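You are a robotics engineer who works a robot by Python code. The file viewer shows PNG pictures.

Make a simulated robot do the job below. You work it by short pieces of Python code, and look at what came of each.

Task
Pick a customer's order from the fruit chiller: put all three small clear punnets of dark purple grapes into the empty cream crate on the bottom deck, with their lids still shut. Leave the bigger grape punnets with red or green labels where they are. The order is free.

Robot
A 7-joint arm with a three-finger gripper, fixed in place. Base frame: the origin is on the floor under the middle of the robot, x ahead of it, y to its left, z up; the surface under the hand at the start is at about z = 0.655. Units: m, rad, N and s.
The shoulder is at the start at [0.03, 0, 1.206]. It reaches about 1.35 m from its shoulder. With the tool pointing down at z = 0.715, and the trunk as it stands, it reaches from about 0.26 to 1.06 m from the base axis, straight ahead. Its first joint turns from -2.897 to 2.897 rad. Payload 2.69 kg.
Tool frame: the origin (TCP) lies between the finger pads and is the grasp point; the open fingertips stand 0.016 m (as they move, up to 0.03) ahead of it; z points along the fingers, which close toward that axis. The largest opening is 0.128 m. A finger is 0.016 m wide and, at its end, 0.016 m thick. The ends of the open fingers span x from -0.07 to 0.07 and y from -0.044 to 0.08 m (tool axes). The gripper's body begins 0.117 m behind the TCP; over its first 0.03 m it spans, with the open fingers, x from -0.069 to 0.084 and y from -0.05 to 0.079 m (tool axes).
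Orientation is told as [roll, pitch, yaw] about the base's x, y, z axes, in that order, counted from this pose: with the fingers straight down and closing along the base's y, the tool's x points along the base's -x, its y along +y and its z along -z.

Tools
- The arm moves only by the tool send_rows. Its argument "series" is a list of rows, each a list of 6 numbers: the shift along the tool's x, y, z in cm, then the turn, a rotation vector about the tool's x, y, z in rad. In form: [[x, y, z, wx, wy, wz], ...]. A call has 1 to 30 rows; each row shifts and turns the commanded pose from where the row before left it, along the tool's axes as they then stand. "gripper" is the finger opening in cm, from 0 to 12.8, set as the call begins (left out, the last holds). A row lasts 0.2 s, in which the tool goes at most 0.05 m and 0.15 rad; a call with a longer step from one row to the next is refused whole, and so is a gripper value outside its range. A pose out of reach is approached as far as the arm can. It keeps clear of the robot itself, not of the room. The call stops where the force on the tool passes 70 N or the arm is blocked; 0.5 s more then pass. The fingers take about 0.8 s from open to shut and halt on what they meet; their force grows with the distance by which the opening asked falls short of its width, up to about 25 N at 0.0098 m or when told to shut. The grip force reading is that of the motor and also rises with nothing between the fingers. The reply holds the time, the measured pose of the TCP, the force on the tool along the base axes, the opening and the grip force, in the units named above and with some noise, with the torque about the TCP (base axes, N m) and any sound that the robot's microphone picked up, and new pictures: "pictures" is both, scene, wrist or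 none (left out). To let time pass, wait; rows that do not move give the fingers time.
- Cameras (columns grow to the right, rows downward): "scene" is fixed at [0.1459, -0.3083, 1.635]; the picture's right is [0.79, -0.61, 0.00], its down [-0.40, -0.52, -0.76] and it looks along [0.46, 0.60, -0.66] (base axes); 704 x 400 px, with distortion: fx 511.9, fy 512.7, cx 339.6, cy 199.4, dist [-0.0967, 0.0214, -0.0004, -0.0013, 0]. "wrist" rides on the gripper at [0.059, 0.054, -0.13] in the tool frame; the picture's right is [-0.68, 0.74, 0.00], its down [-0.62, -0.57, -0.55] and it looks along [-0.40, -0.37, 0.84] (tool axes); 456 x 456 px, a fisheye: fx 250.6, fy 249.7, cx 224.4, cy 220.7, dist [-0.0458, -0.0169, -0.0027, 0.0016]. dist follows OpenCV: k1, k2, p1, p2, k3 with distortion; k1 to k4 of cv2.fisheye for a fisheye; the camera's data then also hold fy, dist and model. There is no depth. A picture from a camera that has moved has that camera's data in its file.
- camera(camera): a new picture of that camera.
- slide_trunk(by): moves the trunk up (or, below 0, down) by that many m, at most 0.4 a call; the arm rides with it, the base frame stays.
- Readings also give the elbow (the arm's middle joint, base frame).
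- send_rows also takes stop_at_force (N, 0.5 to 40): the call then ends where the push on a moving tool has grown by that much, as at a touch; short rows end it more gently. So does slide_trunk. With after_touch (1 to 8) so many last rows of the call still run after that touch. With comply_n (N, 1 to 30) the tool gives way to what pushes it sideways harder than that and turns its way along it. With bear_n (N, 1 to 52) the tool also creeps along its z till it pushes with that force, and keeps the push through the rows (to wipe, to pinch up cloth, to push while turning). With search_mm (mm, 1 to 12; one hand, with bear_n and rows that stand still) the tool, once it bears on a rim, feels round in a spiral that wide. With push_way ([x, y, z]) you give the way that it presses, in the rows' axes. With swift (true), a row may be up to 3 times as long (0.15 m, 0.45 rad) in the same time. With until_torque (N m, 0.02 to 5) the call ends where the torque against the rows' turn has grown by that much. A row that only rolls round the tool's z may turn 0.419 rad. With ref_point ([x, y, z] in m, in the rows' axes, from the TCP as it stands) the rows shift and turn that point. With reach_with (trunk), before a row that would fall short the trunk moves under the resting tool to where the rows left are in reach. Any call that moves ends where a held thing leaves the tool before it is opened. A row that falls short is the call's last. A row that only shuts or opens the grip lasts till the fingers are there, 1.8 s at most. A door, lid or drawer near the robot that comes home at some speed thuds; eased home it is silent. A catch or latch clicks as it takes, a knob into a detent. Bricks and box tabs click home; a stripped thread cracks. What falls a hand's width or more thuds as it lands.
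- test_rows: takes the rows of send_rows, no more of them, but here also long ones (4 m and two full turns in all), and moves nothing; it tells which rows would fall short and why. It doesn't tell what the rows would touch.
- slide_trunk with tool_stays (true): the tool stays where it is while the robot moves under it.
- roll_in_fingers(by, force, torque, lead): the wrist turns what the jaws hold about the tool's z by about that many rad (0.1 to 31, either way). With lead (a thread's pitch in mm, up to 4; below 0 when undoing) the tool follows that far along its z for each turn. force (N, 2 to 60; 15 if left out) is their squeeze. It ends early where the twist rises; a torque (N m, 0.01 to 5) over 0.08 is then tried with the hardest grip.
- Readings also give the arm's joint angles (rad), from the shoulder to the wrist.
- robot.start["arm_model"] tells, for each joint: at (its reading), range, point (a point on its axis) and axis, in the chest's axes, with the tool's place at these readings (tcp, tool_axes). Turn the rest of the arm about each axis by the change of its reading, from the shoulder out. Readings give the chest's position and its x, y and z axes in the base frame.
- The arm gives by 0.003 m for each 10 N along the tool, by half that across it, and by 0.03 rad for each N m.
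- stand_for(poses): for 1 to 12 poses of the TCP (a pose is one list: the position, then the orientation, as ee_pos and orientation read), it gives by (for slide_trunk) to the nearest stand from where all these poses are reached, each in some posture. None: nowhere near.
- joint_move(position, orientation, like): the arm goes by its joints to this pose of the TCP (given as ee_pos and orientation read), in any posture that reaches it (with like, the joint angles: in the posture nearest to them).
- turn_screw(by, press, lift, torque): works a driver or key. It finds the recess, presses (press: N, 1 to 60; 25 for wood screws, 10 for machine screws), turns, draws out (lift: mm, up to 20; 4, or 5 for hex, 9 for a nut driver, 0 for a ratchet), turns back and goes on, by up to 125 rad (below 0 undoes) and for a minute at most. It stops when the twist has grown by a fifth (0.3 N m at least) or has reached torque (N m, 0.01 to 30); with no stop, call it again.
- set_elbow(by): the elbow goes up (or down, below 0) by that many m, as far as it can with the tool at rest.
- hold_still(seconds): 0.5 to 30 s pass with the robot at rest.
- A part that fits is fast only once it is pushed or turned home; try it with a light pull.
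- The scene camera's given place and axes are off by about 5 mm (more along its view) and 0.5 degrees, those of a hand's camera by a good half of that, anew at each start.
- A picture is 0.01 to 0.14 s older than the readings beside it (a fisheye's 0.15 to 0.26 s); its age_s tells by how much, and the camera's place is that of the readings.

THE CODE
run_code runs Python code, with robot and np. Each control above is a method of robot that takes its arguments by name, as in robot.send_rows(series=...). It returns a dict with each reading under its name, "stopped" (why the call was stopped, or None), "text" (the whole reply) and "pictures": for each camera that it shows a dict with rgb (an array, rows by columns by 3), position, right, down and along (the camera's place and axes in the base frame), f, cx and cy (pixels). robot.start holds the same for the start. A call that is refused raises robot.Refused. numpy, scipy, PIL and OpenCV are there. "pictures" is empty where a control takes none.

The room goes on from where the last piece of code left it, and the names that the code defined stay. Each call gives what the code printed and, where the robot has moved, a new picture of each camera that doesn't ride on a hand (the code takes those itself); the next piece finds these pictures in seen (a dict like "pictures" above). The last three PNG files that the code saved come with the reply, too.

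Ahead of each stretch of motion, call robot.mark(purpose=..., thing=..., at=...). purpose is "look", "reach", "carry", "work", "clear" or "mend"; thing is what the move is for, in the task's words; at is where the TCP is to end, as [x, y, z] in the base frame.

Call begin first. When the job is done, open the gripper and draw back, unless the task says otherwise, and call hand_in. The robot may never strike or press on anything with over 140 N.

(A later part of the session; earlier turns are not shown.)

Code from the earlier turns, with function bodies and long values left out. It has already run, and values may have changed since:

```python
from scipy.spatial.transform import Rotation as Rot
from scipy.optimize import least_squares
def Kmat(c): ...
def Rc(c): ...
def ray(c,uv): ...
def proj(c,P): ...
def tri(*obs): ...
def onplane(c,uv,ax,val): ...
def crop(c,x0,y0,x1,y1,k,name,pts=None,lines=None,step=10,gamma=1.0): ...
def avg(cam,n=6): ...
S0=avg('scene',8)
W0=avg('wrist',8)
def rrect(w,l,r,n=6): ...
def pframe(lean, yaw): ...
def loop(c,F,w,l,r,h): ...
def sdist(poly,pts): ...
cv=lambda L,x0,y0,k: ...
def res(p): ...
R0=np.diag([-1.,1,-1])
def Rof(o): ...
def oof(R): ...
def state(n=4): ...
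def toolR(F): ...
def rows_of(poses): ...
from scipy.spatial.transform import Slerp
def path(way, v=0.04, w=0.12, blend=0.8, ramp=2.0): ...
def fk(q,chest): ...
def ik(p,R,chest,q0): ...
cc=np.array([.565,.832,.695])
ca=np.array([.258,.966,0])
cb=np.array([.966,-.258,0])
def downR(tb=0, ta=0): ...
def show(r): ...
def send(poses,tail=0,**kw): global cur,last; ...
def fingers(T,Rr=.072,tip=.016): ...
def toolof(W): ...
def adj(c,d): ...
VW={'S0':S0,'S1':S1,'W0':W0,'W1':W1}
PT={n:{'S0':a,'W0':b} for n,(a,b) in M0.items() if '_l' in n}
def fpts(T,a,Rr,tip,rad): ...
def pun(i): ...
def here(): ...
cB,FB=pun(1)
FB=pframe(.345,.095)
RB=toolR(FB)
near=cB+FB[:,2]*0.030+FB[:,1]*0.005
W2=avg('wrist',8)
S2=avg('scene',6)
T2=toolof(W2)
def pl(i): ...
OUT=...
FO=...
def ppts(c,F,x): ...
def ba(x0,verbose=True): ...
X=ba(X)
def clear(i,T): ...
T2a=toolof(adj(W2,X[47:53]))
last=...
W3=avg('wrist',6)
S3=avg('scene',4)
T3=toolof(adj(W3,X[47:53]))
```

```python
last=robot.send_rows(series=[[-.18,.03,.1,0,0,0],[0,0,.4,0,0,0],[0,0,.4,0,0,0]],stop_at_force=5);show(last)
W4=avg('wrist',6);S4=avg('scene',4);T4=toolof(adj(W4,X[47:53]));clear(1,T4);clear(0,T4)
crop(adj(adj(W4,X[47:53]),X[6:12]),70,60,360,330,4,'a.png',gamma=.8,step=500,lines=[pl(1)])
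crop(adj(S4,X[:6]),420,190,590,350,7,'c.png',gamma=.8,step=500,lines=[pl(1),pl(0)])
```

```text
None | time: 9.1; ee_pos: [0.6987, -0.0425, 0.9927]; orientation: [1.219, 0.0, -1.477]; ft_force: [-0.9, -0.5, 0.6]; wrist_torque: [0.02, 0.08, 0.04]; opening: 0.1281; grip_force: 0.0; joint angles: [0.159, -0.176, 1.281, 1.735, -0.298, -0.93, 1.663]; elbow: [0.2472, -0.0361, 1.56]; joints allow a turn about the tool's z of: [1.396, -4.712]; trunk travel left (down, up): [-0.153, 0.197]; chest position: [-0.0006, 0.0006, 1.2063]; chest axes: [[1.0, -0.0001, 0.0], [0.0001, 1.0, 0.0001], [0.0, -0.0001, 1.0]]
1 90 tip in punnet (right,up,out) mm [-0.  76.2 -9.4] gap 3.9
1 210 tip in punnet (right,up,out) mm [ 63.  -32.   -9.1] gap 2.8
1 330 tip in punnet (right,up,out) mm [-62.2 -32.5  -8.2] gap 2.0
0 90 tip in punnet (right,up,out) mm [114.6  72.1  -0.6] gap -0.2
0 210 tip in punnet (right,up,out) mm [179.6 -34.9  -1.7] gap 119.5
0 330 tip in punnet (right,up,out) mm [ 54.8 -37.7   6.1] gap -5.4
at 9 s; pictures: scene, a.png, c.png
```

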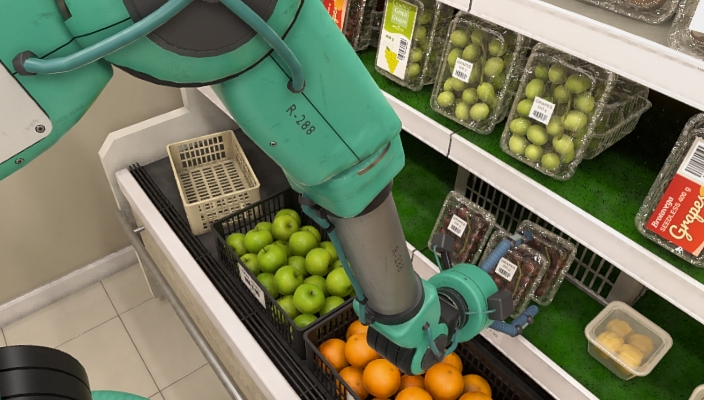

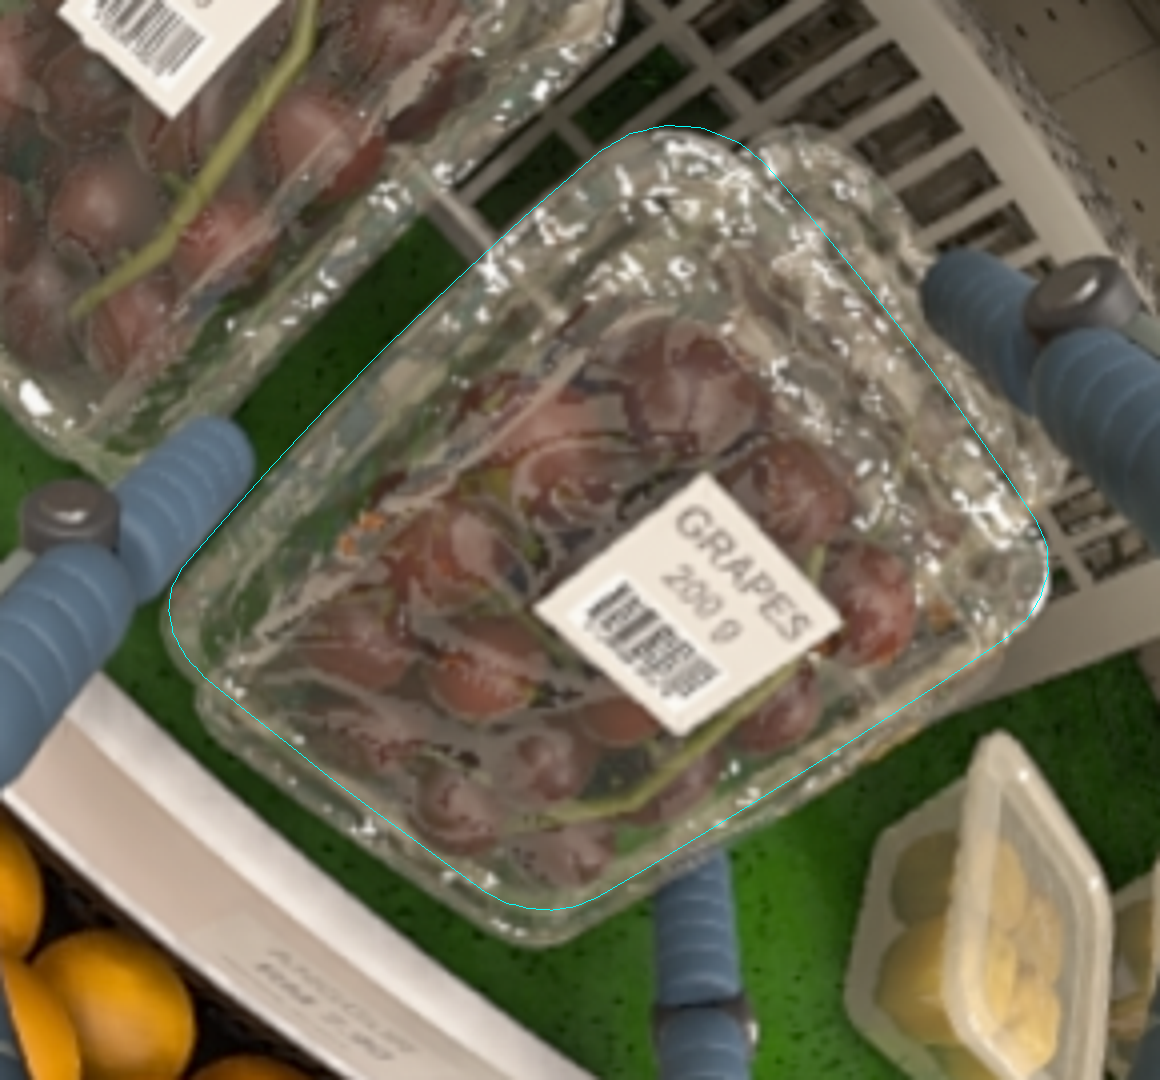

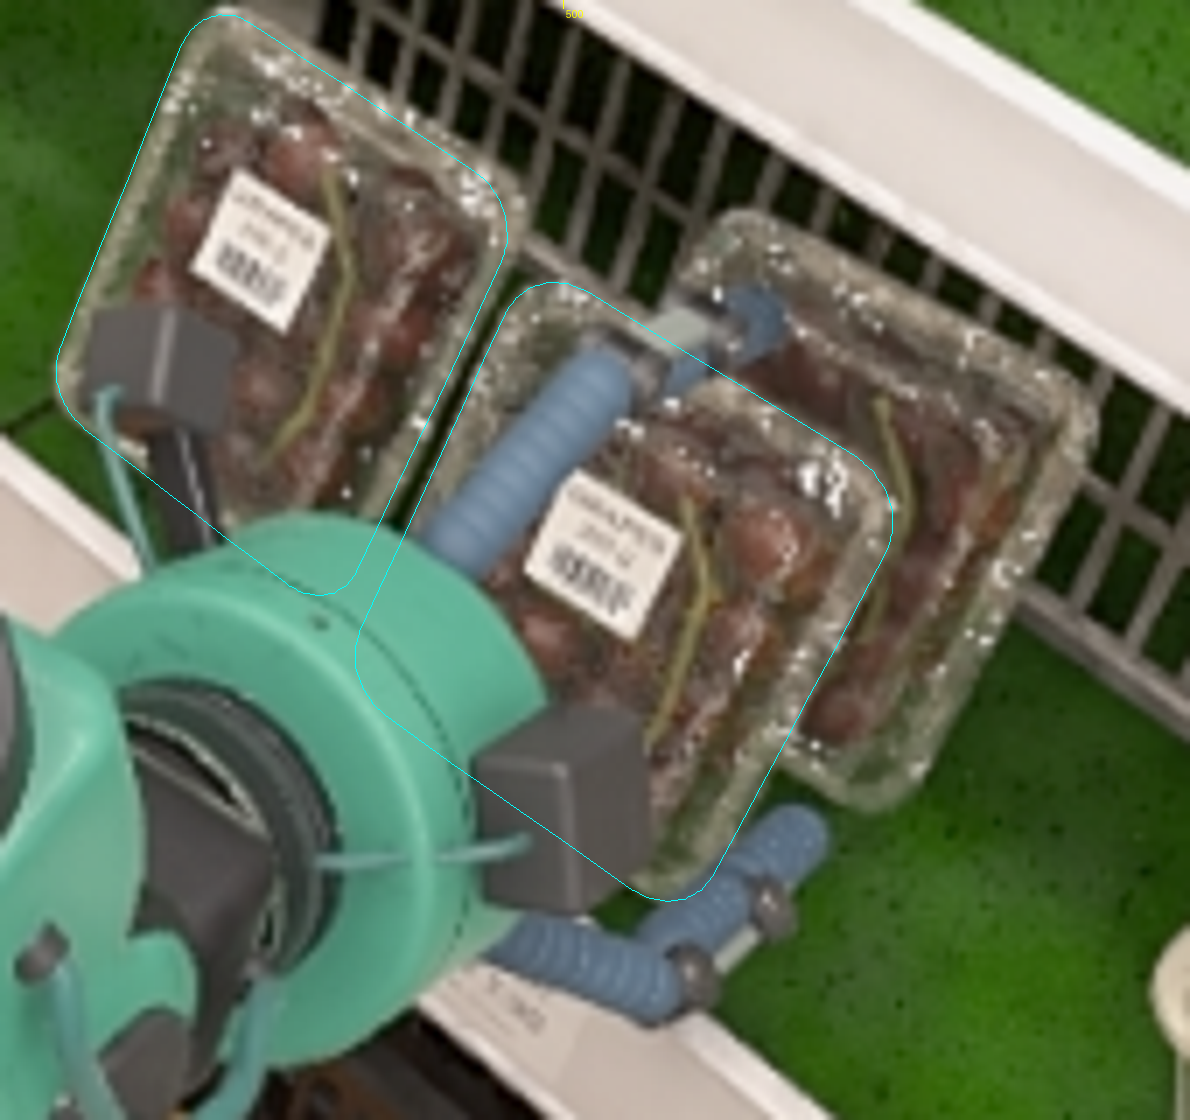

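```python
last=robot.send_rows(series=[[0,-.1,0,0,0,0],[0]*6,[0]*6,[0]*6],gripper=11.4);show(last)
W5=avg('wrist',6);S5=avg('scene',4);T5=toolof(adj(W5,X[47:53]));clear(1,T5)
crop(adj(adj(W5,X[47:53]),X[6:12]),70,60,360,330,4,'a.png',gamma=.8,step=500,lines=[pl(1)])
crop(adj(S5,X[:6]),420,190,590,350,7,'c.png',gamma=.8,step=500,lines=[pl(1),pl(0)])
```

```text
None | time: 10.4; ee_pos: [0.6986, -0.0421, 0.9926]; orientation: [1.227, -0.005, -1.476]; ft_force: [-1.2, -0.2, 0.5]; mean force: [-0.99, 0.33, 0.58]; wrist_torque: [0.0, 0.05, 0.01]; opening: 0.1183; grip_force: 10.8; joint angles: [0.157, -0.175, 1.285, 1.733, -0.293, -0.937, 1.656]; elbow: [0.2461, -0.0349, 1.5616]; joints allow a turn about the tool's z of: [1.396, -4.712]; trunk travel left (down, up): [-0.153, 0.197]; chest position: [-0.0006, 0.0007, 1.2063]; chest axes: [[1.0, -0.0001, 0.0], [0.0001, 1.0, 0.0], [0.0, 0.0, 1.0]]
1 90 tip in punnet (right,up,out) mm [ 0.4 76.2 -9.1] gap 3.9
1 210 tip in punnet (right,up,out) mm [ 63.9 -31.7  -9.4] gap 3.8
1 330 tip in punnet (right,up,out) mm [-61.2 -32.7  -8.7] gap 1.1
at 10 s; pictures: scene, a.png, c.png
```

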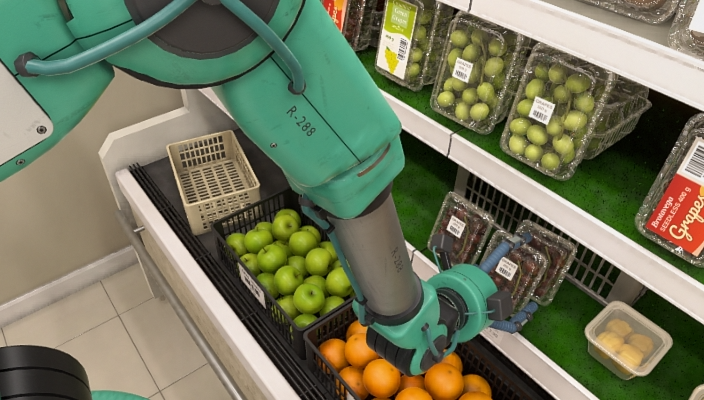

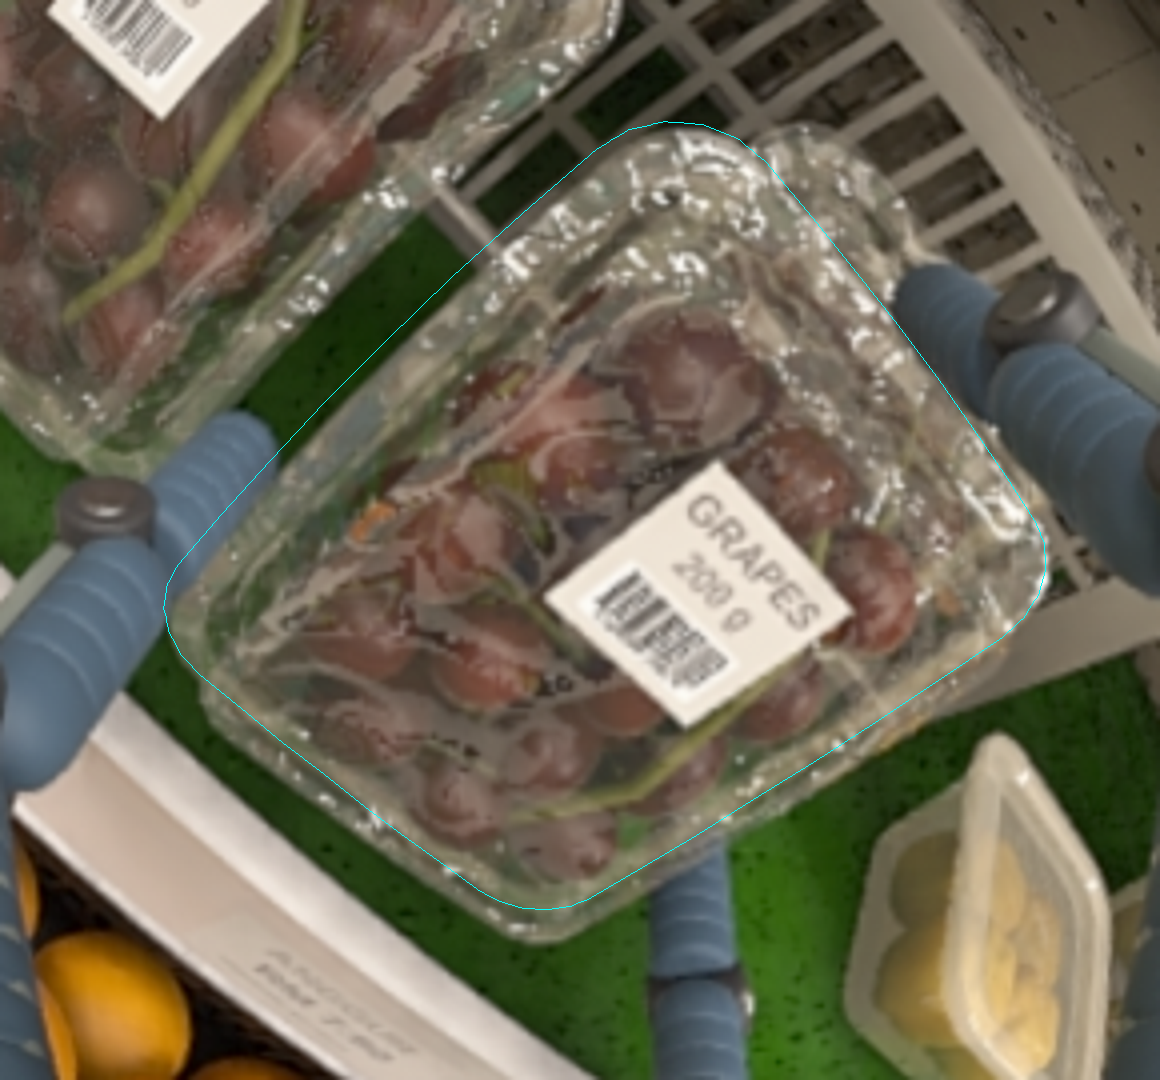

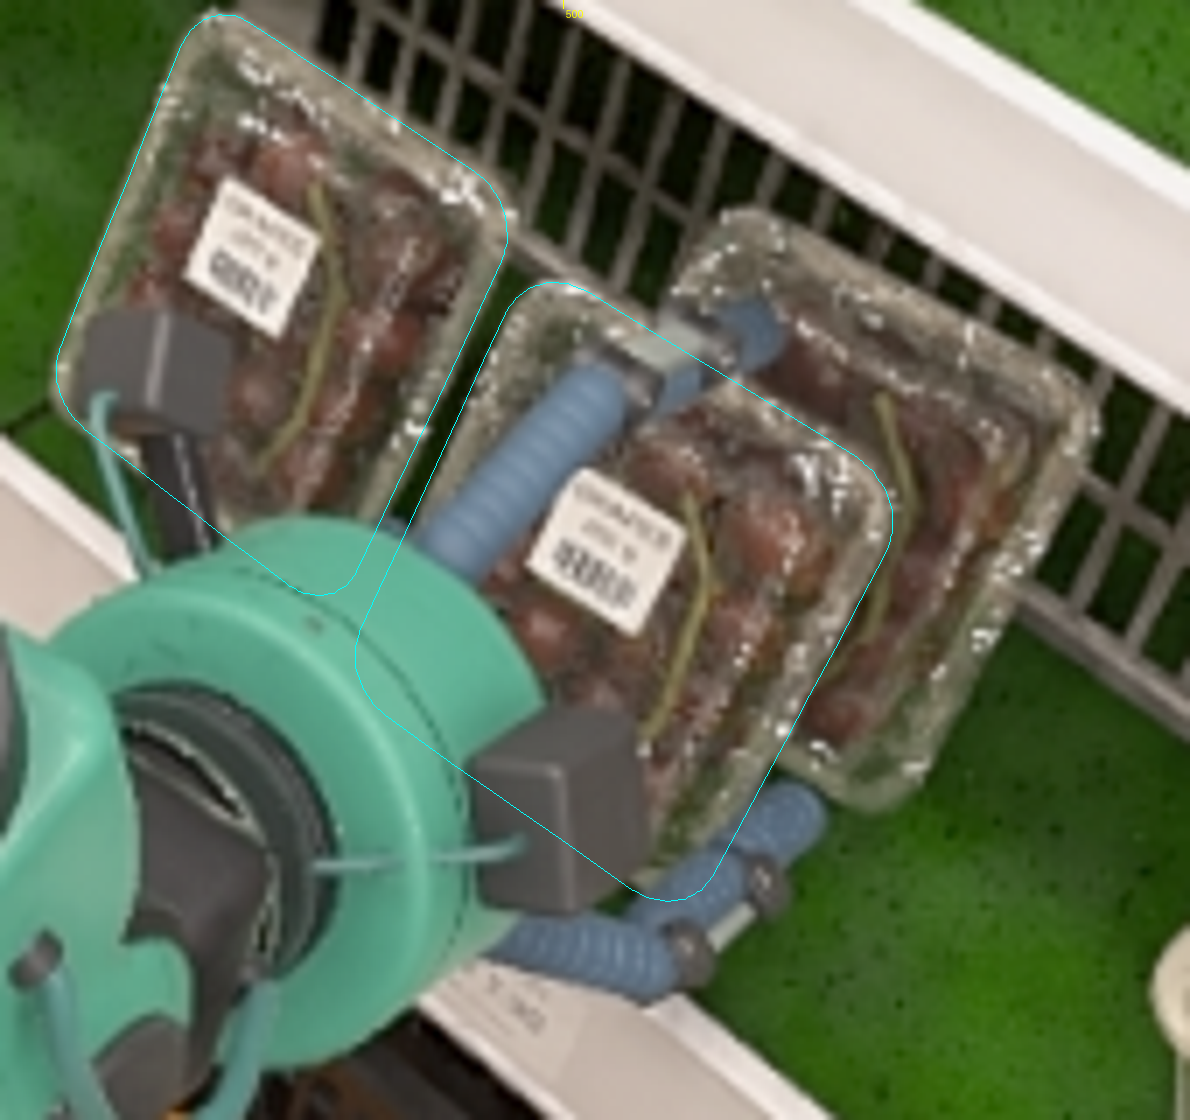

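```python
dB=np.array([.525,.762,.70])
robot.mark(purpose='carry',thing='first punnet of dark purple grapes, to the cream crate',at=[float(x) for x in dB])
h=here()
send(path([h,(h[0]+[-.004,0,.02],h[1]),(h[0]+[-.018,-.002,.031],h[1])],v=.012,blend=.6),gripper=11.1)
W6=avg('wrist',4);S6=avg('scene',2);T6=toolof(adj(W6,X[47:53]))
c,F=pun(1);relB=(T5[1].T@(c-T5[0]),T5[1].T@F)
def held(T,rel): return (loop(T[0]+T[1]@rel[0],T[1]@rel[1],*X[15:18],0),'cyan')
def cw(W): return adj(adj(W,X[47:53]),X[6:12])
def tw(W): return toolof(adj(W,X[47:53]))
def cs(S): return adj(S,X[:6])
crop(cw(W6),70,60,360,330,4,'a.png',gamma=.8,step=500,lines=[held(T6,relB)])
crop(cs(S6),420,190,590,350,7,'c.png',gamma=.8,step=500,lines=[held(T6,relB),pl(0),pl(2)])
```

```text
None | time: 12.0; ee_pos: [0.681, -0.0426, 1.0216]; orientation: [1.225, 0.002, -1.477]; ft_force: [0.4, -0.3, -2.5]; wrist_torque: [0.03, 0.01, -0.01]; opening: 0.1174; grip_force: 14.8; joint angles: [0.173, -0.248, 1.25, 1.813, -0.319, -0.915, 1.679]; elbow: [0.2128, -0.0317, 1.5839]; joints allow a turn about the tool's z of: [1.396, -4.712]; trunk travel left (down, up): [-0.153, 0.197]; chest position: [-0.0004, 0.0008, 1.2063]; chest axes: [[1.0, -0.0001, -0.0002], [0.0001, 1.0, -0.0001], [0.0002, 0.0001, 1.0]]
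err mm [ 0.5 -0.4 -1. ] rot [0.0003 0.003  0.0074]
at 12 s; pictures: scene, a.png, c.png
```

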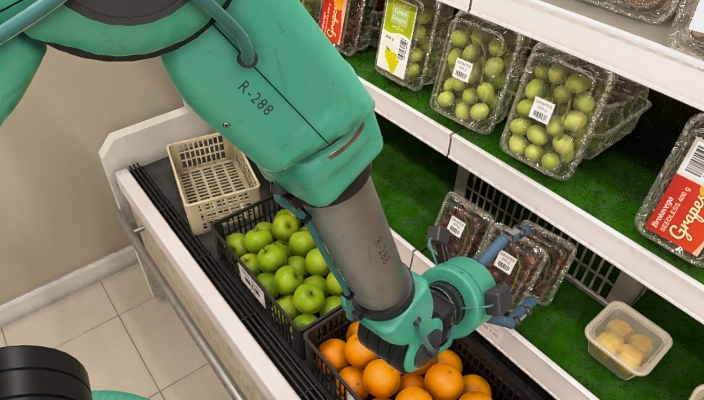

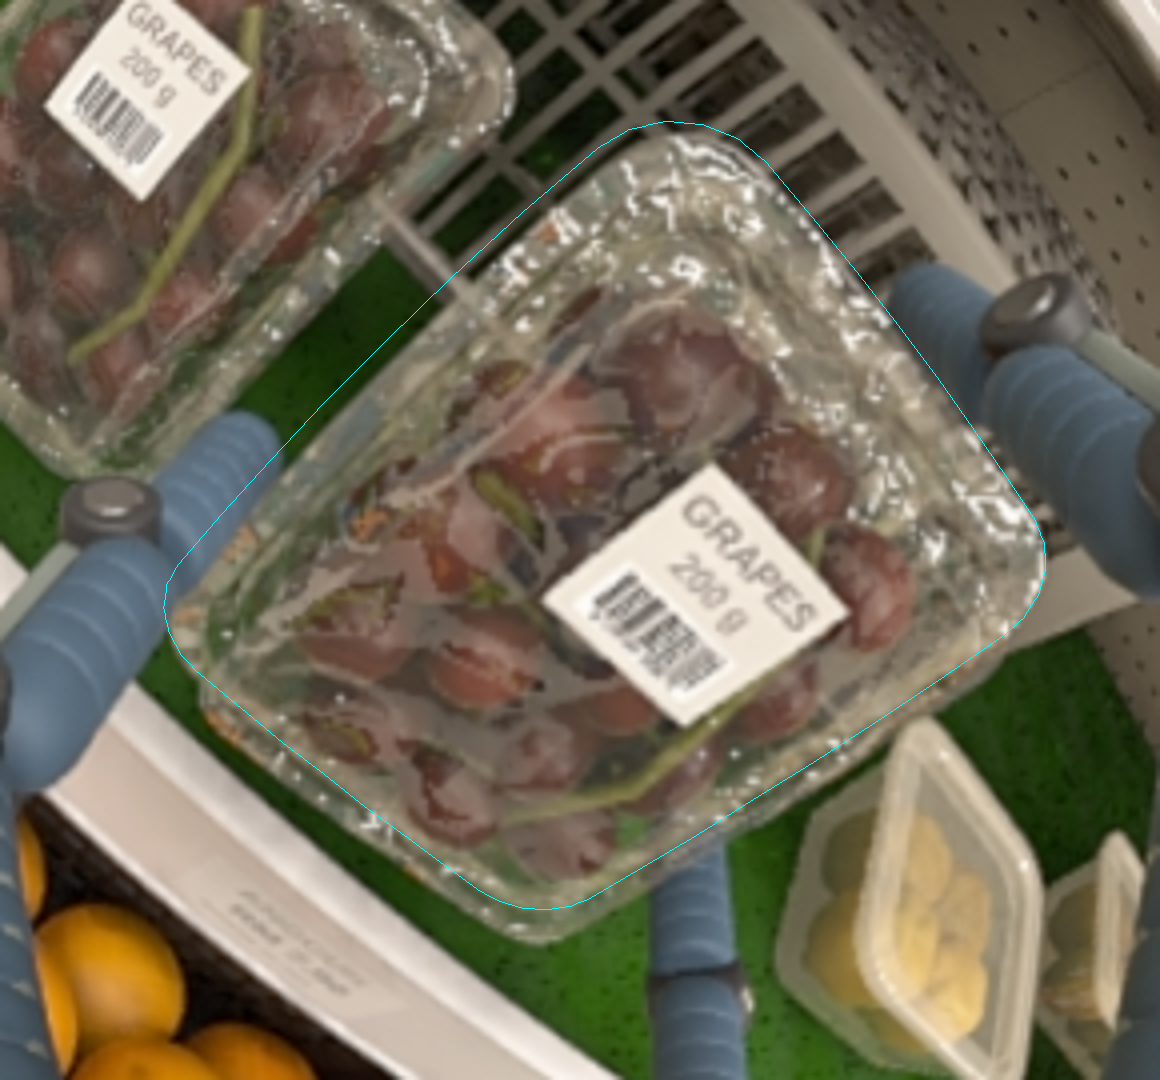

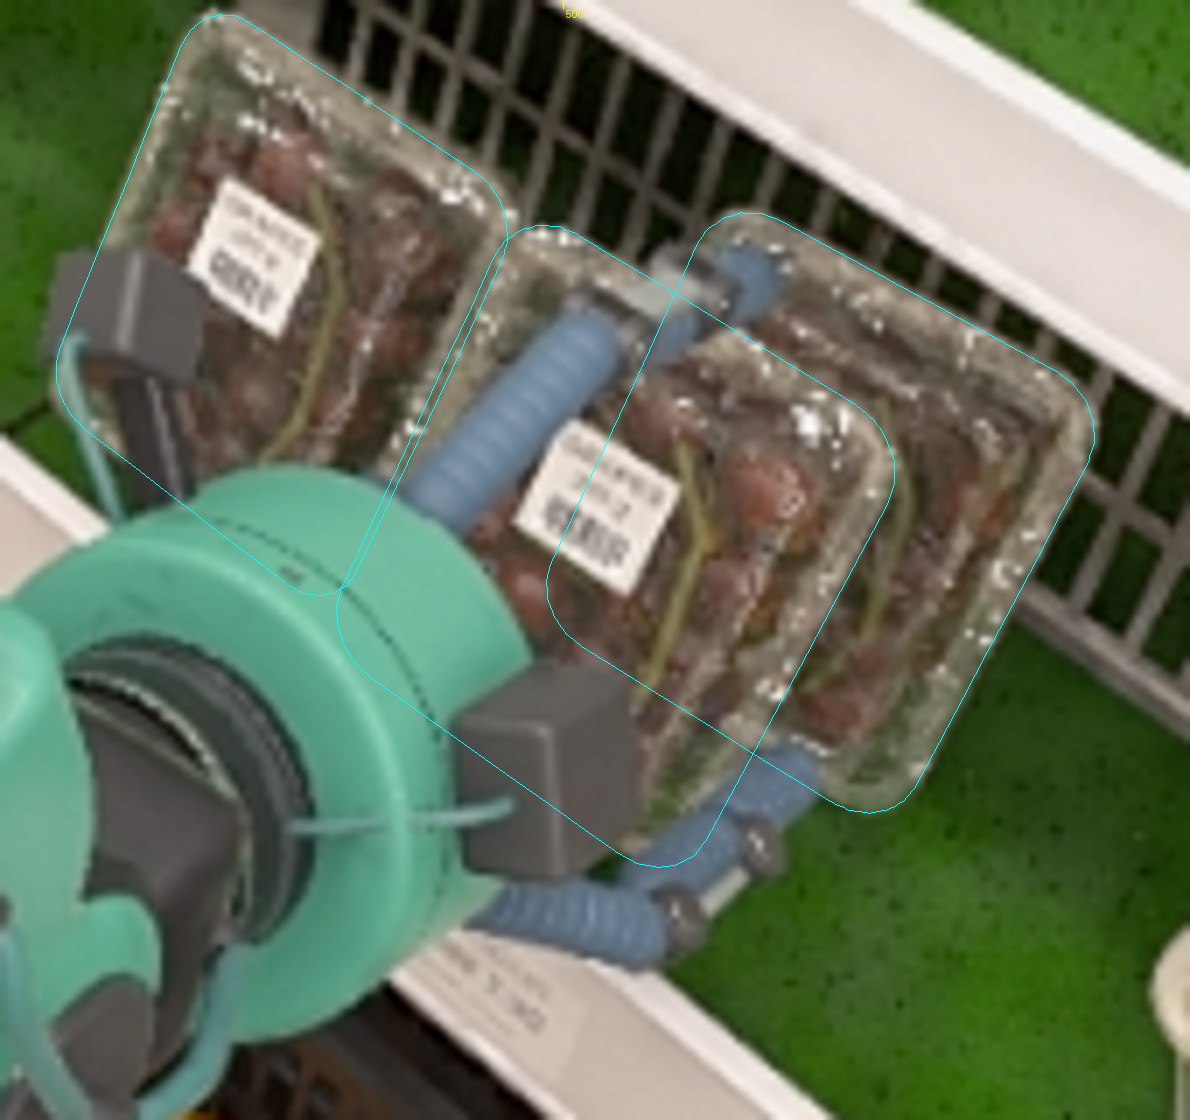

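```python
oS=cv([(128,262),(150,240),(300,203),(500,152),(640,119),(662,128),(720,240),(800,392),(880,552),(860,583),(700,628),(500,683),(310,731),(275,712),(220,560),(170,400)],150,115,8)
oW=cv([(215,345),(232,316),(400,258),(600,200),(800,155),(925,133),(957,160),(1010,320),(1060,500),(1098,665),(1085,688),(900,768),(700,852),(340,680),(280,530)],285,40,8)
def crl(p,z=None,ins=0): return loop([p[0],p[1],p[2] if z is None else z],Rot.from_euler('z',p[3]).as_matrix(),p[4]-2*ins,p[5]-2*ins,max(p[6]-ins,.001),0)
f=least_squares(lambda p:np.r_[sdist(proj(cs(S0),crl(p)),oS),sdist(proj(adj(adj(W0,X[35:41]),X[6:12]),crl(p)),oW)]-.3,[.565,.832,.76,-.26,.2,.31,.012],x_scale=.01);CRT=f.x
print(CRT,f.fun.round(1))
crop(cs(S0),150,115,290,245,8,'c.png',lines=[crl(CRT),(crl(CRT,.655),'cyan'),(crl(CRT,.659,.006),'red')],step=500)
crop(adj(adj(W0,X[35:41]),X[6:12]),285,40,440,180,8,'b.png',lines=[crl(CRT),(crl(CRT,.655),'cyan'),(crl(CRT,.659,.006),'red')],step=500)
for uv in[(407.5,271),(350,223),(290,168.5),(260,142),(227,115)]: print(onplane(cs(S0),uv,2,.884))
for uv in[(415.7,249),(290,145.5),(251,115)]: print(onplane(cs(S0),uv,2,.94))
```

```text
[ 0.5634  0.8328  0.7581 -0.2425  0.2085  0.3082  0.0189] [-0.7 -0.7 -0.9 -0.5  0.2  0.  -0.4 -0.2 -0.2 -0.1 -0.4 -0.4 -0.5 -1.4 -0.7 -0.8  0.8  0.4  0.7  1.4  0.5  0.1  0.2  0.6  0.4  0.6  0.4  0.1 -0.
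 -0.1  0.2]
[0.6461 0.1273 0.884 ]
[0.6427 0.2997 0.884 ]
[0.6477 0.5347 0.884 ]
[0.649  0.6748 0.884 ]
[0.6451 0.8444 0.884 ]
[0.6579 0.1247 0.94  ]
[0.6592 0.5456 0.94  ]
[0.656 0.72  0.94 ]
at 12 s; pictures: c.png, b.png
```

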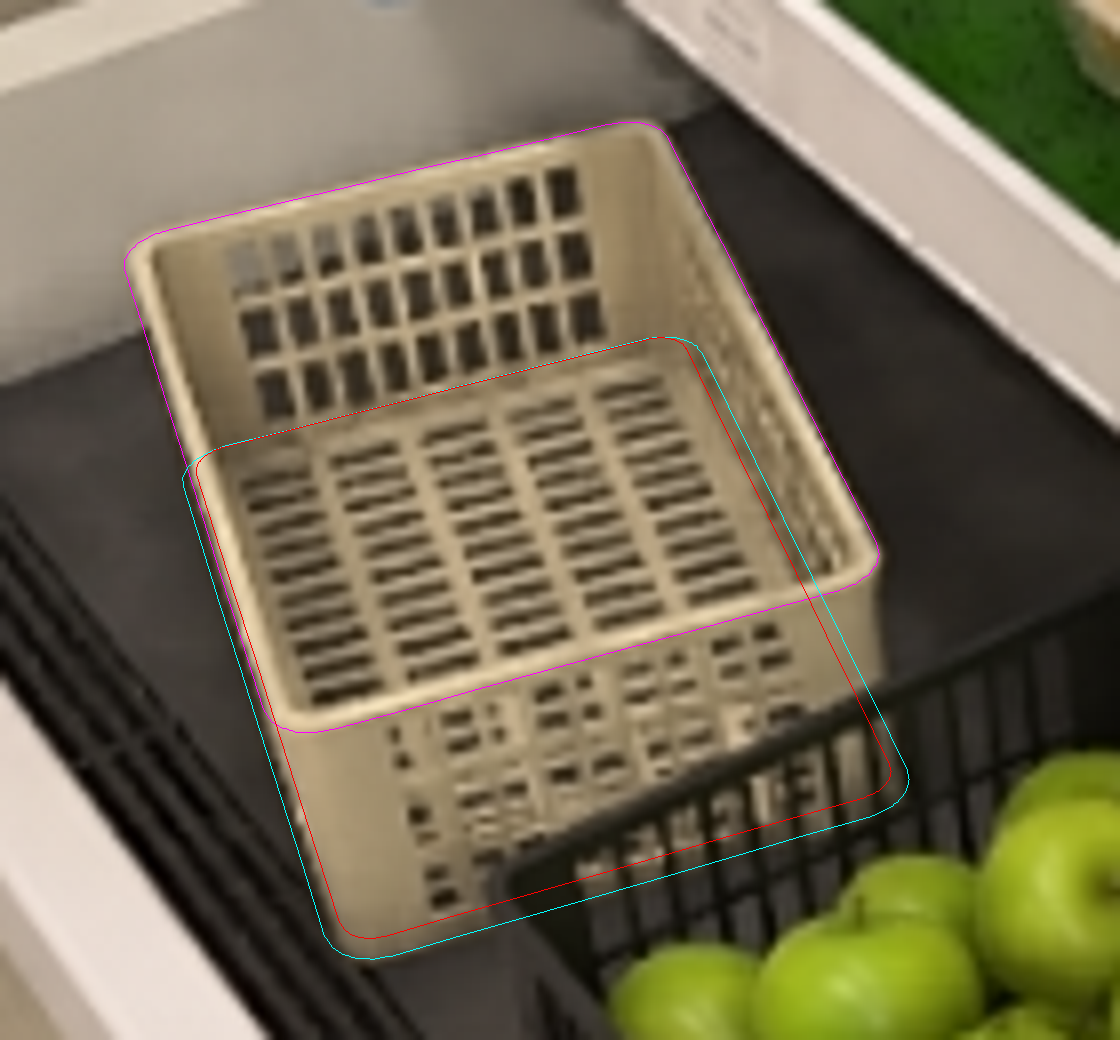

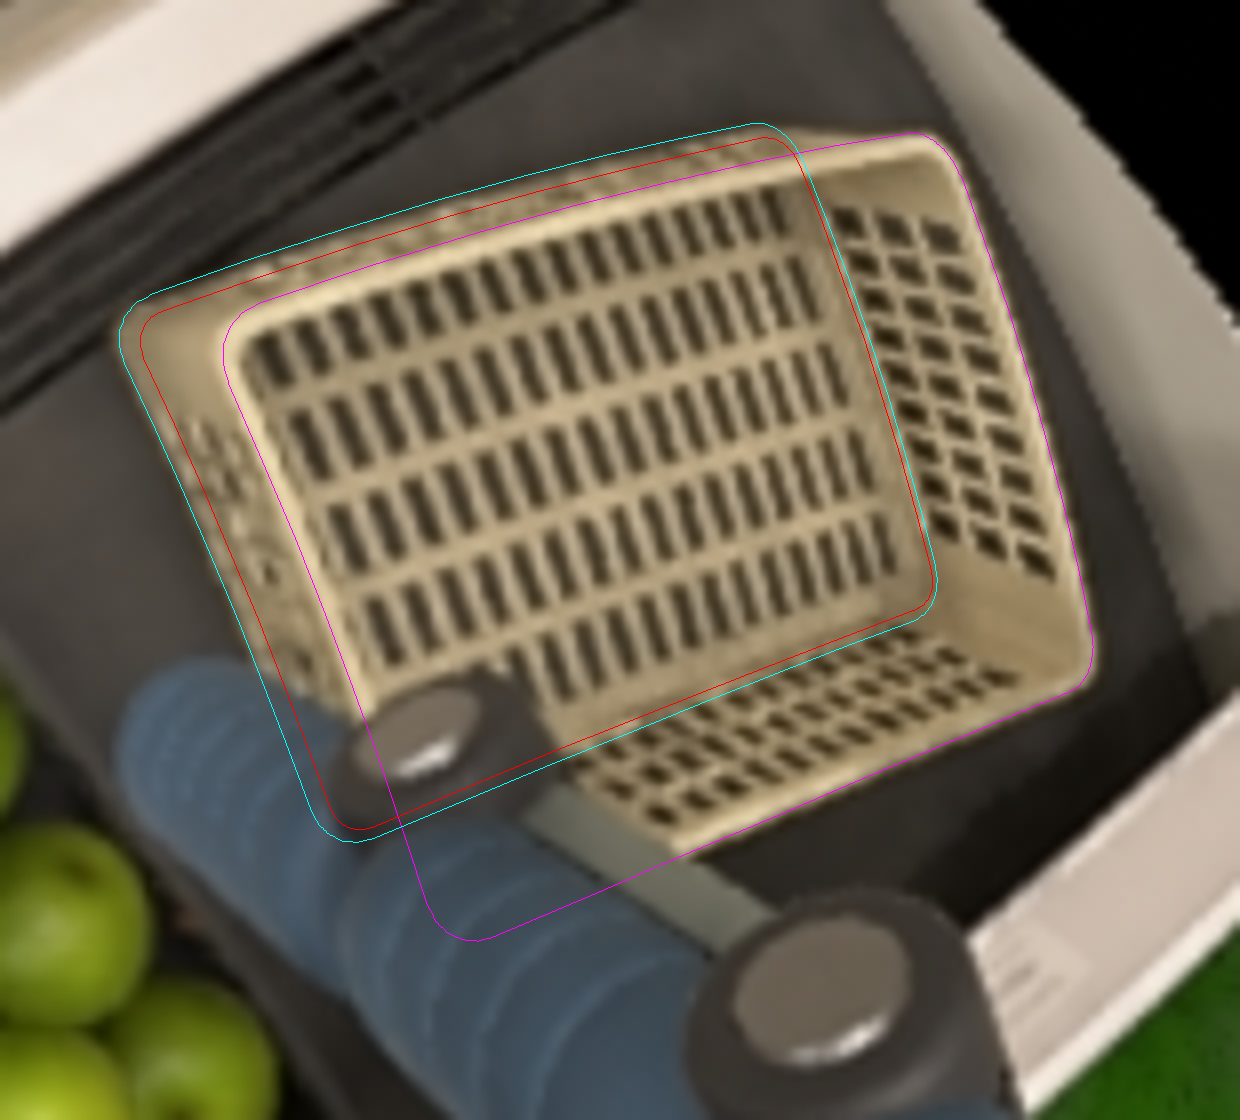

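```python
def setcrate():
    global cc,ca,cb
    cc=np.array([CRT[0],CRT[1],0]);cb=np.array([np.cos(CRT[3]),np.sin(CRT[3]),0]);ca=np.array([-cb[1],cb[0],0])
setcrate()
def downR(tb=0,ta=0): return Rot.from_rotvec(-tb*ca+ta*cb).as_matrix()@Rof([0,0,CRT[3]-np.pi/2])
def cp(s,b,z): return cc+s*ca+b*cb+[0,0,z]
SP=[]
for a in(90,210,330):
    e=np.array([np.cos(np.radians(a)),np.sin(np.radians(a))])
    for r_,z,rad,nm in[(.072,.009,.008,'tip'),(.072,-.003,.008,'tip'),(.082,-.015,.011,'knuckle'),(.082,-.046,.012,'knuckle'),(.06,-.08,.011,'link')]: SP.append((np.r_[e*r_,z],rad,nm+str(a)))
SP+=[(np.array([.064,.0585,-.14]),.019,'cam'),(np.array([.06,.055,-.162]),.008,'lead'),(np.array([-.048,.03,-.15]),.027,'box'),(np.array([0,0,-.15]),.06,'body'),(np.array([0,0,-.28]),.075,'wrist')]
BX={'shelf1':([.646,-1,.884],[1.1,1.1,.924]),'lip1':([.648,-1,.884],[.66,1.1,.94]),'shelf2':([.705,-1,1.131],[1.1,1.1,1.4]),'fruit':([.38,-1,.6],[.70,.58,.84]),'end':([.3,1.05,0],[1.1,1.1,.82])}
def chk(poses,rel=None):
    sp=list(SP)
    if rel is not None:
        for w,l,hh in[(.104,.129,0),(.079,.103,.021),(.078,.103,-.037)]: sp+=[(q,0,'punnet') for q in loop(rel[0],rel[1],w,l,.012,hh)]
    Q=np.array([s[0] for s in sp]);rad=np.array([s[1] for s in sp]);best={}
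    Rz=np.c_[cb,ca,[0,0,1]];hw,hl=CRT[4]/2,CRT[5]/2;t=.007
    WL={'front':([-hw,-hl,.6],[-hw+t,hl,CRT[2]]),'back':([hw-t,-hl,.6],[hw,hl,CRT[2]]),'near':([-hw,-hl,.6],[hw,-hl+t,CRT[2]]),'far':([-hw,hl-t,.6],[hw,hl,CRT[2]])}
    for i,((p,R),(p2,R2)) in enumerate(zip(poses[:-1],poses[1:])):
      for u in(0,.33,.66,1):
        G=(1-u)*(p+Q@R.T)+u*(p2+Q@R2.T)
        for D,H in((BX,G),(WL,(G-cc)@Rz)):
            for n,(lo,hi) in D.items():
                d=np.linalg.norm(np.maximum(np.maximum(lo-H,H-hi),0),axis=1)-rad;j=d.argmin()
                if n not in best or d[j]*1000<best[n][0]: best[n]=(round(float(d[j]*1000),1),sp[j][2],i)
    print(len(poses)-1,'rows',{k:v for k,v in best.items() if v[0]<60})
print(relB[0])
h=here();Rh=downR(.10,.03)
sl=Slerp([0,1],Rot.from_matrix([h[1],Rh]))
PC=path([h,(np.array([.585,-.045,1.04]),h[1],.025),(np.array([.53,.2,1.02]),sl(.3).as_matrix()),(np.array([.50,.66,.95]),sl(.92).as_matrix()),(cp(.04,-.045,.885),Rh),(cp(.05,-.028,.825),Rh,.025)],v=.046,w=.12,blend=.8)
chk(PC,relB)
PD=path([PC[-1],(cp(.055,-.023,.80),Rh),(cp(.058,-.023,.703),Rh)],v=.02);chk(PD,relB)
print(robot.test_rows(series=rows_of(PC[::2]+[PC[-1]]+PD[1:]))['text'])
```

```text
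[ 0.0011 -0.0039  0.0063]
30 rows {'shelf1': (12.0, 'knuckle90', 29), 'lip1': (13.9, 'knuckle90', 29), 'shelf2': (17.7, 'knuckle90', 0), 'front': (25.4, 'punnet', 29), 'far': (57.9, 'tip330', 29)}
9 rows {'shelf1': (12.0, 'knuckle90', 0), 'lip1': (13.9, 'knuckle90', 0), 'front': (6.5, 'punnet', 4), 'back': (29.2, 'knuckle90', 8), 'far': (7.4, 'knuckle330', 8)}
would fall short: row 11, 12, 13, 14, 15, 16, 17, 18, 19, 20, 21, 22, 23, 24, 25 (row 11: joint 5 at its end (1 is at the shoulder); short by 0.014 m and 0.017 rad; another posture of the arm reaches the last pose; with reach_with the robot looks for a place from which the rows are in reach)
at 12 s; pictures: scene
```

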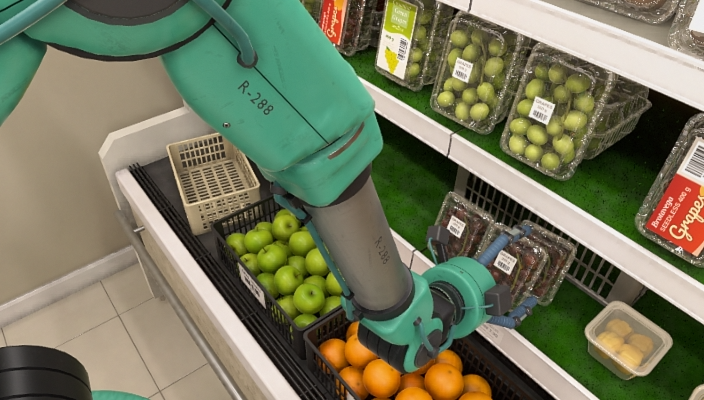

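```python
def planeR(p,tilt,q7):
    az=np.arctan2(p[1],p[0]-.03)
    return Rot.from_euler('ZYZ',[az,-tilt,-q7]).as_matrix()@R0
def wp(p,tilt,q7,*v): p=np.array(p,float);return (p,planeR(p,tilt,q7))+v
def carry(h,ends):
    return path([h,(np.array([.59,h[0][1]+.005,1.04]),planeR([.59,h[0][1]+.03,0],1.17,1.6),.03),wp([.54,.2,1.02],.85,1.9),wp([.51,.43,.985],.5,2.3),wp([.495,.68,.945],.18,2.68)]+ends,v=.049,w=.13,blend=.8)
PC=carry(h,[(cp(.04,-.05,.88),Rh),(cp(.048,-.034,.825),Rh,.03)])
chk(PC,relB)
PD=path([PC[-1],(cp(.055,-.023,.80),Rh),(cp(.058,-.023,.703),Rh)],v=.02);chk(PD,relB)
print(robot.test_rows(series=rows_of(PC))['text'])
print(robot.test_rows(series=rows_of(PC[::2]+[PC[-1]]+PD[1:]))['text'])
def jp(P,q=None):
    q=np.array(last['joint angles']) if q is None else q;ch=np.array(last['chest position'])
    for i,(p,R) in enumerate(P):
        q,e=ik(p,R,ch,q)
        if i%3==0 or i==len(P)-1: print(i,p.round(3),q.round(2),round(e,2))
jp(PC+PD)
```

```text
27 rows {'shelf1': (18.1, 'knuckle90', 26), 'lip1': (15.6, 'punnet', 0), 'shelf2': (17.7, 'knuckle90', 0), 'fruit': (59.8, 'punnet', 18), 'front': (21.5, 'punnet', 26), 'far': (59.0, 'tip330', 26)}
9 rows {'shelf1': (15.1, 'cam', 6), 'lip1': (17.1, 'cam', 6), 'front': (6.4, 'punnet', 4), 'back': (29.2, 'knuckle90', 8), 'far': (7.4, 'knuckle330', 8)}
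would fall short: row 16, 18, 19 (row 16: the arm can't take that pose from this posture; short by 0.043 m and 0.07 rad; another posture of the arm reaches the last pose; with reach_with the robot looks for a place from which the rows are in reach)
would fall short: row 8, 9, 10, 11, 12, 13, 14, 15, 16, 17, 18, 19, 20, 21, 22, 23 (row 8: the arm can't take that pose from this posture; short by 0.042 m and 0.07 rad; another posture of the arm reaches the last pose; with reach_with the robot looks for a place from which the rows are in reach)
0 [ 0.682 -0.043  1.022] [ 0.17 -0.25  1.25  1.81 -0.32 -0.91  1.68] 0.0
3 [ 0.63  -0.039  1.032] [ 0.14 -0.35  1.23  1.95 -0.2  -0.89  1.65] 0.0
6 [0.574 0.041 1.033] [-0.06 -0.44  1.14  2.11 -0.03 -0.72  1.69] 0.0
9 [0.544 0.183 1.021] [-0.35 -0.4   1.04  2.1   0.03 -0.47  1.85] 0.0
12 [0.524 0.326 1.001] [-0.61 -0.22  0.91  1.97  0.29 -0.19  1.86] 0.0
15 [0.508 0.469 0.979] [-0.78  0.48 -0.01  2.23  0.91 -0.03  1.46] 0.0
18 [0.499 0.613 0.956] [-0.93  0.53  0.24  1.75 -0.07  0.37  2.66] 0.0
21 [0.506 0.753 0.922] [-1.02  0.82  0.13  1.38 -0.06  0.67  2.81] 0.0
24 [0.526 0.873 0.872] [-1.08  1.18  0.    0.93 -0.1   0.97  2.94] 0.0
27 [0.542 0.888 0.825] [-1.07  1.31 -0.02  0.8  -0.11  1.01  2.94] 0.0
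30 [0.548 0.89  0.811] [-1.07  1.34 -0.03  0.76 -0.1   1.01  2.93] 0.0
33 [0.555 0.893 0.756] [-1.06  1.45 -0.04  0.67 -0.1   1.01  2.93] 0.0
36 [0.555 0.894 0.707] [-1.06  1.54 -0.05  0.58 -0.1   1.01  2.93] 0.0
37 [0.555 0.895 0.703] [-1.06  1.55 -0.05  0.57 -0.1   1.02  2.93] 0.0
at 12 s; pictures: scene
```

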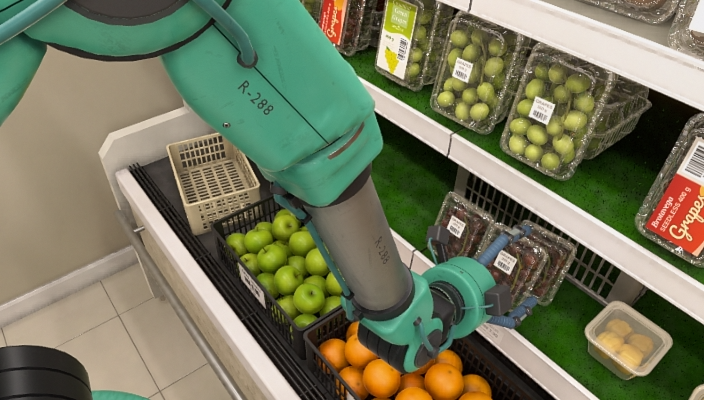

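```python
def inplane(P,off=0):
    out=[]
    for p,R in P:
        az=np.arctan2(p[1]-.0007,p[0]-.0295);n=np.array([-np.sin(az),np.cos(az),0]);z=R[:,2]
        tilt=np.arccos(-z[2]);wgt=np.interp(tilt,[.125,.25,.85,1.12],[0,1,1,0])
        z2=z-wgt*((z@n)-off)*n;z2/=np.linalg.norm(z2)
        out.append((p,Rot.from_rotvec(np.cross(z,z2)).as_matrix()@R))
    out[0]=P[0];out[-1]=P[-1];return out
for off in(0,.004,-.004,.01,-.01):
    print(off,robot.test_rows(series=rows_of(inplane(PC,off)+[PD[3],PD[-1]]))['text'])
jp(inplane(PC))
```

```text
0 every row is in reach
0.004 every row is in reach
-0.004 every row is in reach
0.01 would fall short: row 16, 17, 18 (row 16: joint 7 at its end (1 is at the shoulder); short by 0.045 m and 0.07 rad; another posture of the arm reaches the last pose; with reach_with the robot looks for a place from which the rows are in reach)
-0.01 would fall short: row 16, 17, 18, 19, 20, 21, 22, 23, 24, 25, 26, 27, 28, 29 (row 16: the arm can't take that pose from this posture; short by 0.043 m and 0.07 rad; another posture of the arm reaches the last pose; with reach_with the robot looks for a place from which the rows are in reach)
0 [ 0.682 -0.043  1.022] [ 0.17 -0.25  1.25  1.81 -0.32 -0.91  1.68] 0.0
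3 [ 0.63  -0.039  1.032] [ 0.14 -0.35  1.23  1.95 -0.2  -0.89  1.65] 0.0
6 [0.574 0.041 1.033] [-0.06 -0.44  1.14  2.11 -0.03 -0.72  1.68] 0.0
9 [0.544 0.183 1.021] [-0.34 -0.4   1.04  2.1   0.   -0.47  1.87] 0.0
12 [0.524 0.326 1.001] [-0.58 -0.25  0.96  1.95  0.   -0.16  2.12] 0.0
15 [0.508 0.469 0.979] [-0.77 -0.02  0.86  1.72 -0.    0.13  2.36] 0.0
18 [0.499 0.613 0.956] [-0.92  0.27  0.73  1.42  0.    0.45  2.59] 0.0
21 [0.506 0.753 0.922] [-1.02  0.62  0.57  1.08 -0.05  0.74  2.8 ] 0.0
24 [0.526 0.873 0.872] [-1.08  1.04  0.34  0.68 -0.1   1.02  2.93] 0.0
27 [0.542 0.888 0.825] [-1.07  1.19  0.28  0.57 -0.1   1.05  2.93] 0.0
at 12 s; pictures: scene
```

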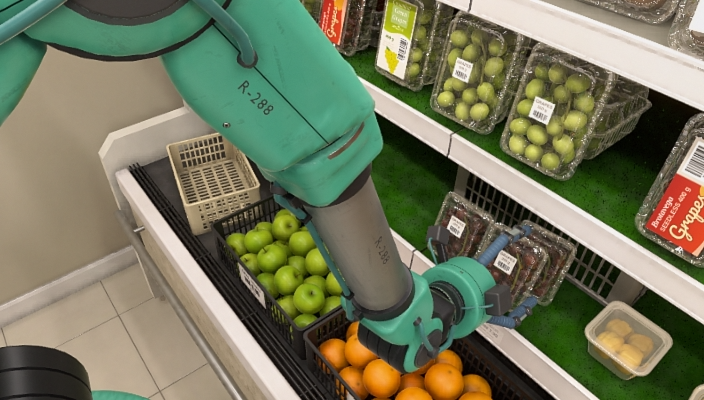

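```python
robot.mark(purpose='carry',thing='first punnet of dark purple grapes, to the cream crate',at=[float(x) for x in cp(.058,-.023,.705)])
send(inplane(PC))
W7=avg('wrist',4);S7=avg('scene',4);T7=tw(W7);print(T7[0],oof(T7[1]))
crop(cw(W7),0,0,456,456,3,'a.png',gamma=.8,step=50,lines=[held(T7,relB),crl(CRT),(crl(CRT,.659,.006),'red'),(np.array([[.646,.5,.884],[.646,.7,.884],[.646,.8,.884],[.646,.9,.884],[.646,1.05,.884]]),'yellow')])
crop(cs(S7),130,0,330,250,5,'c.png',gamma=.8,step=500,lines=[held(T7,relB),crl(CRT)])
```

```text
None | time: 17.9; ee_pos: [0.5375, 0.8874, 0.8218]; orientation: [0.101, 0.026, -1.808]; ft_force: [0.0, -0.2, -2.1]; wrist_torque: [-0.03, -0.03, -0.01]; opening: 0.1166; grip_force: 14.0; joint angles: [-1.077, 1.176, 0.291, 0.578, -0.105, 1.045, 2.936]; elbow: [0.2837, 0.4666, 1.2923]; joints allow a turn about the tool's z of: [0.0, -5.934]; trunk travel left (down, up): [-0.153, 0.197]; chest position: [0.0013, 0.0007, 1.2037]; chest axes: [[1.0, -0.0001, -0.0001], [0.0001, 1.0, -0.0002], [0.0001, 0.0002, 1.0]]
err mm [-4.4 -0.2 -3.2] rot [-0.0009 -0.0035 -0.0042]
[0.5386 0.8873 0.82  ] [ 0.1017  0.0256 -1.8101]
at 18 s; pictures: scene, a.png, c.png
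```

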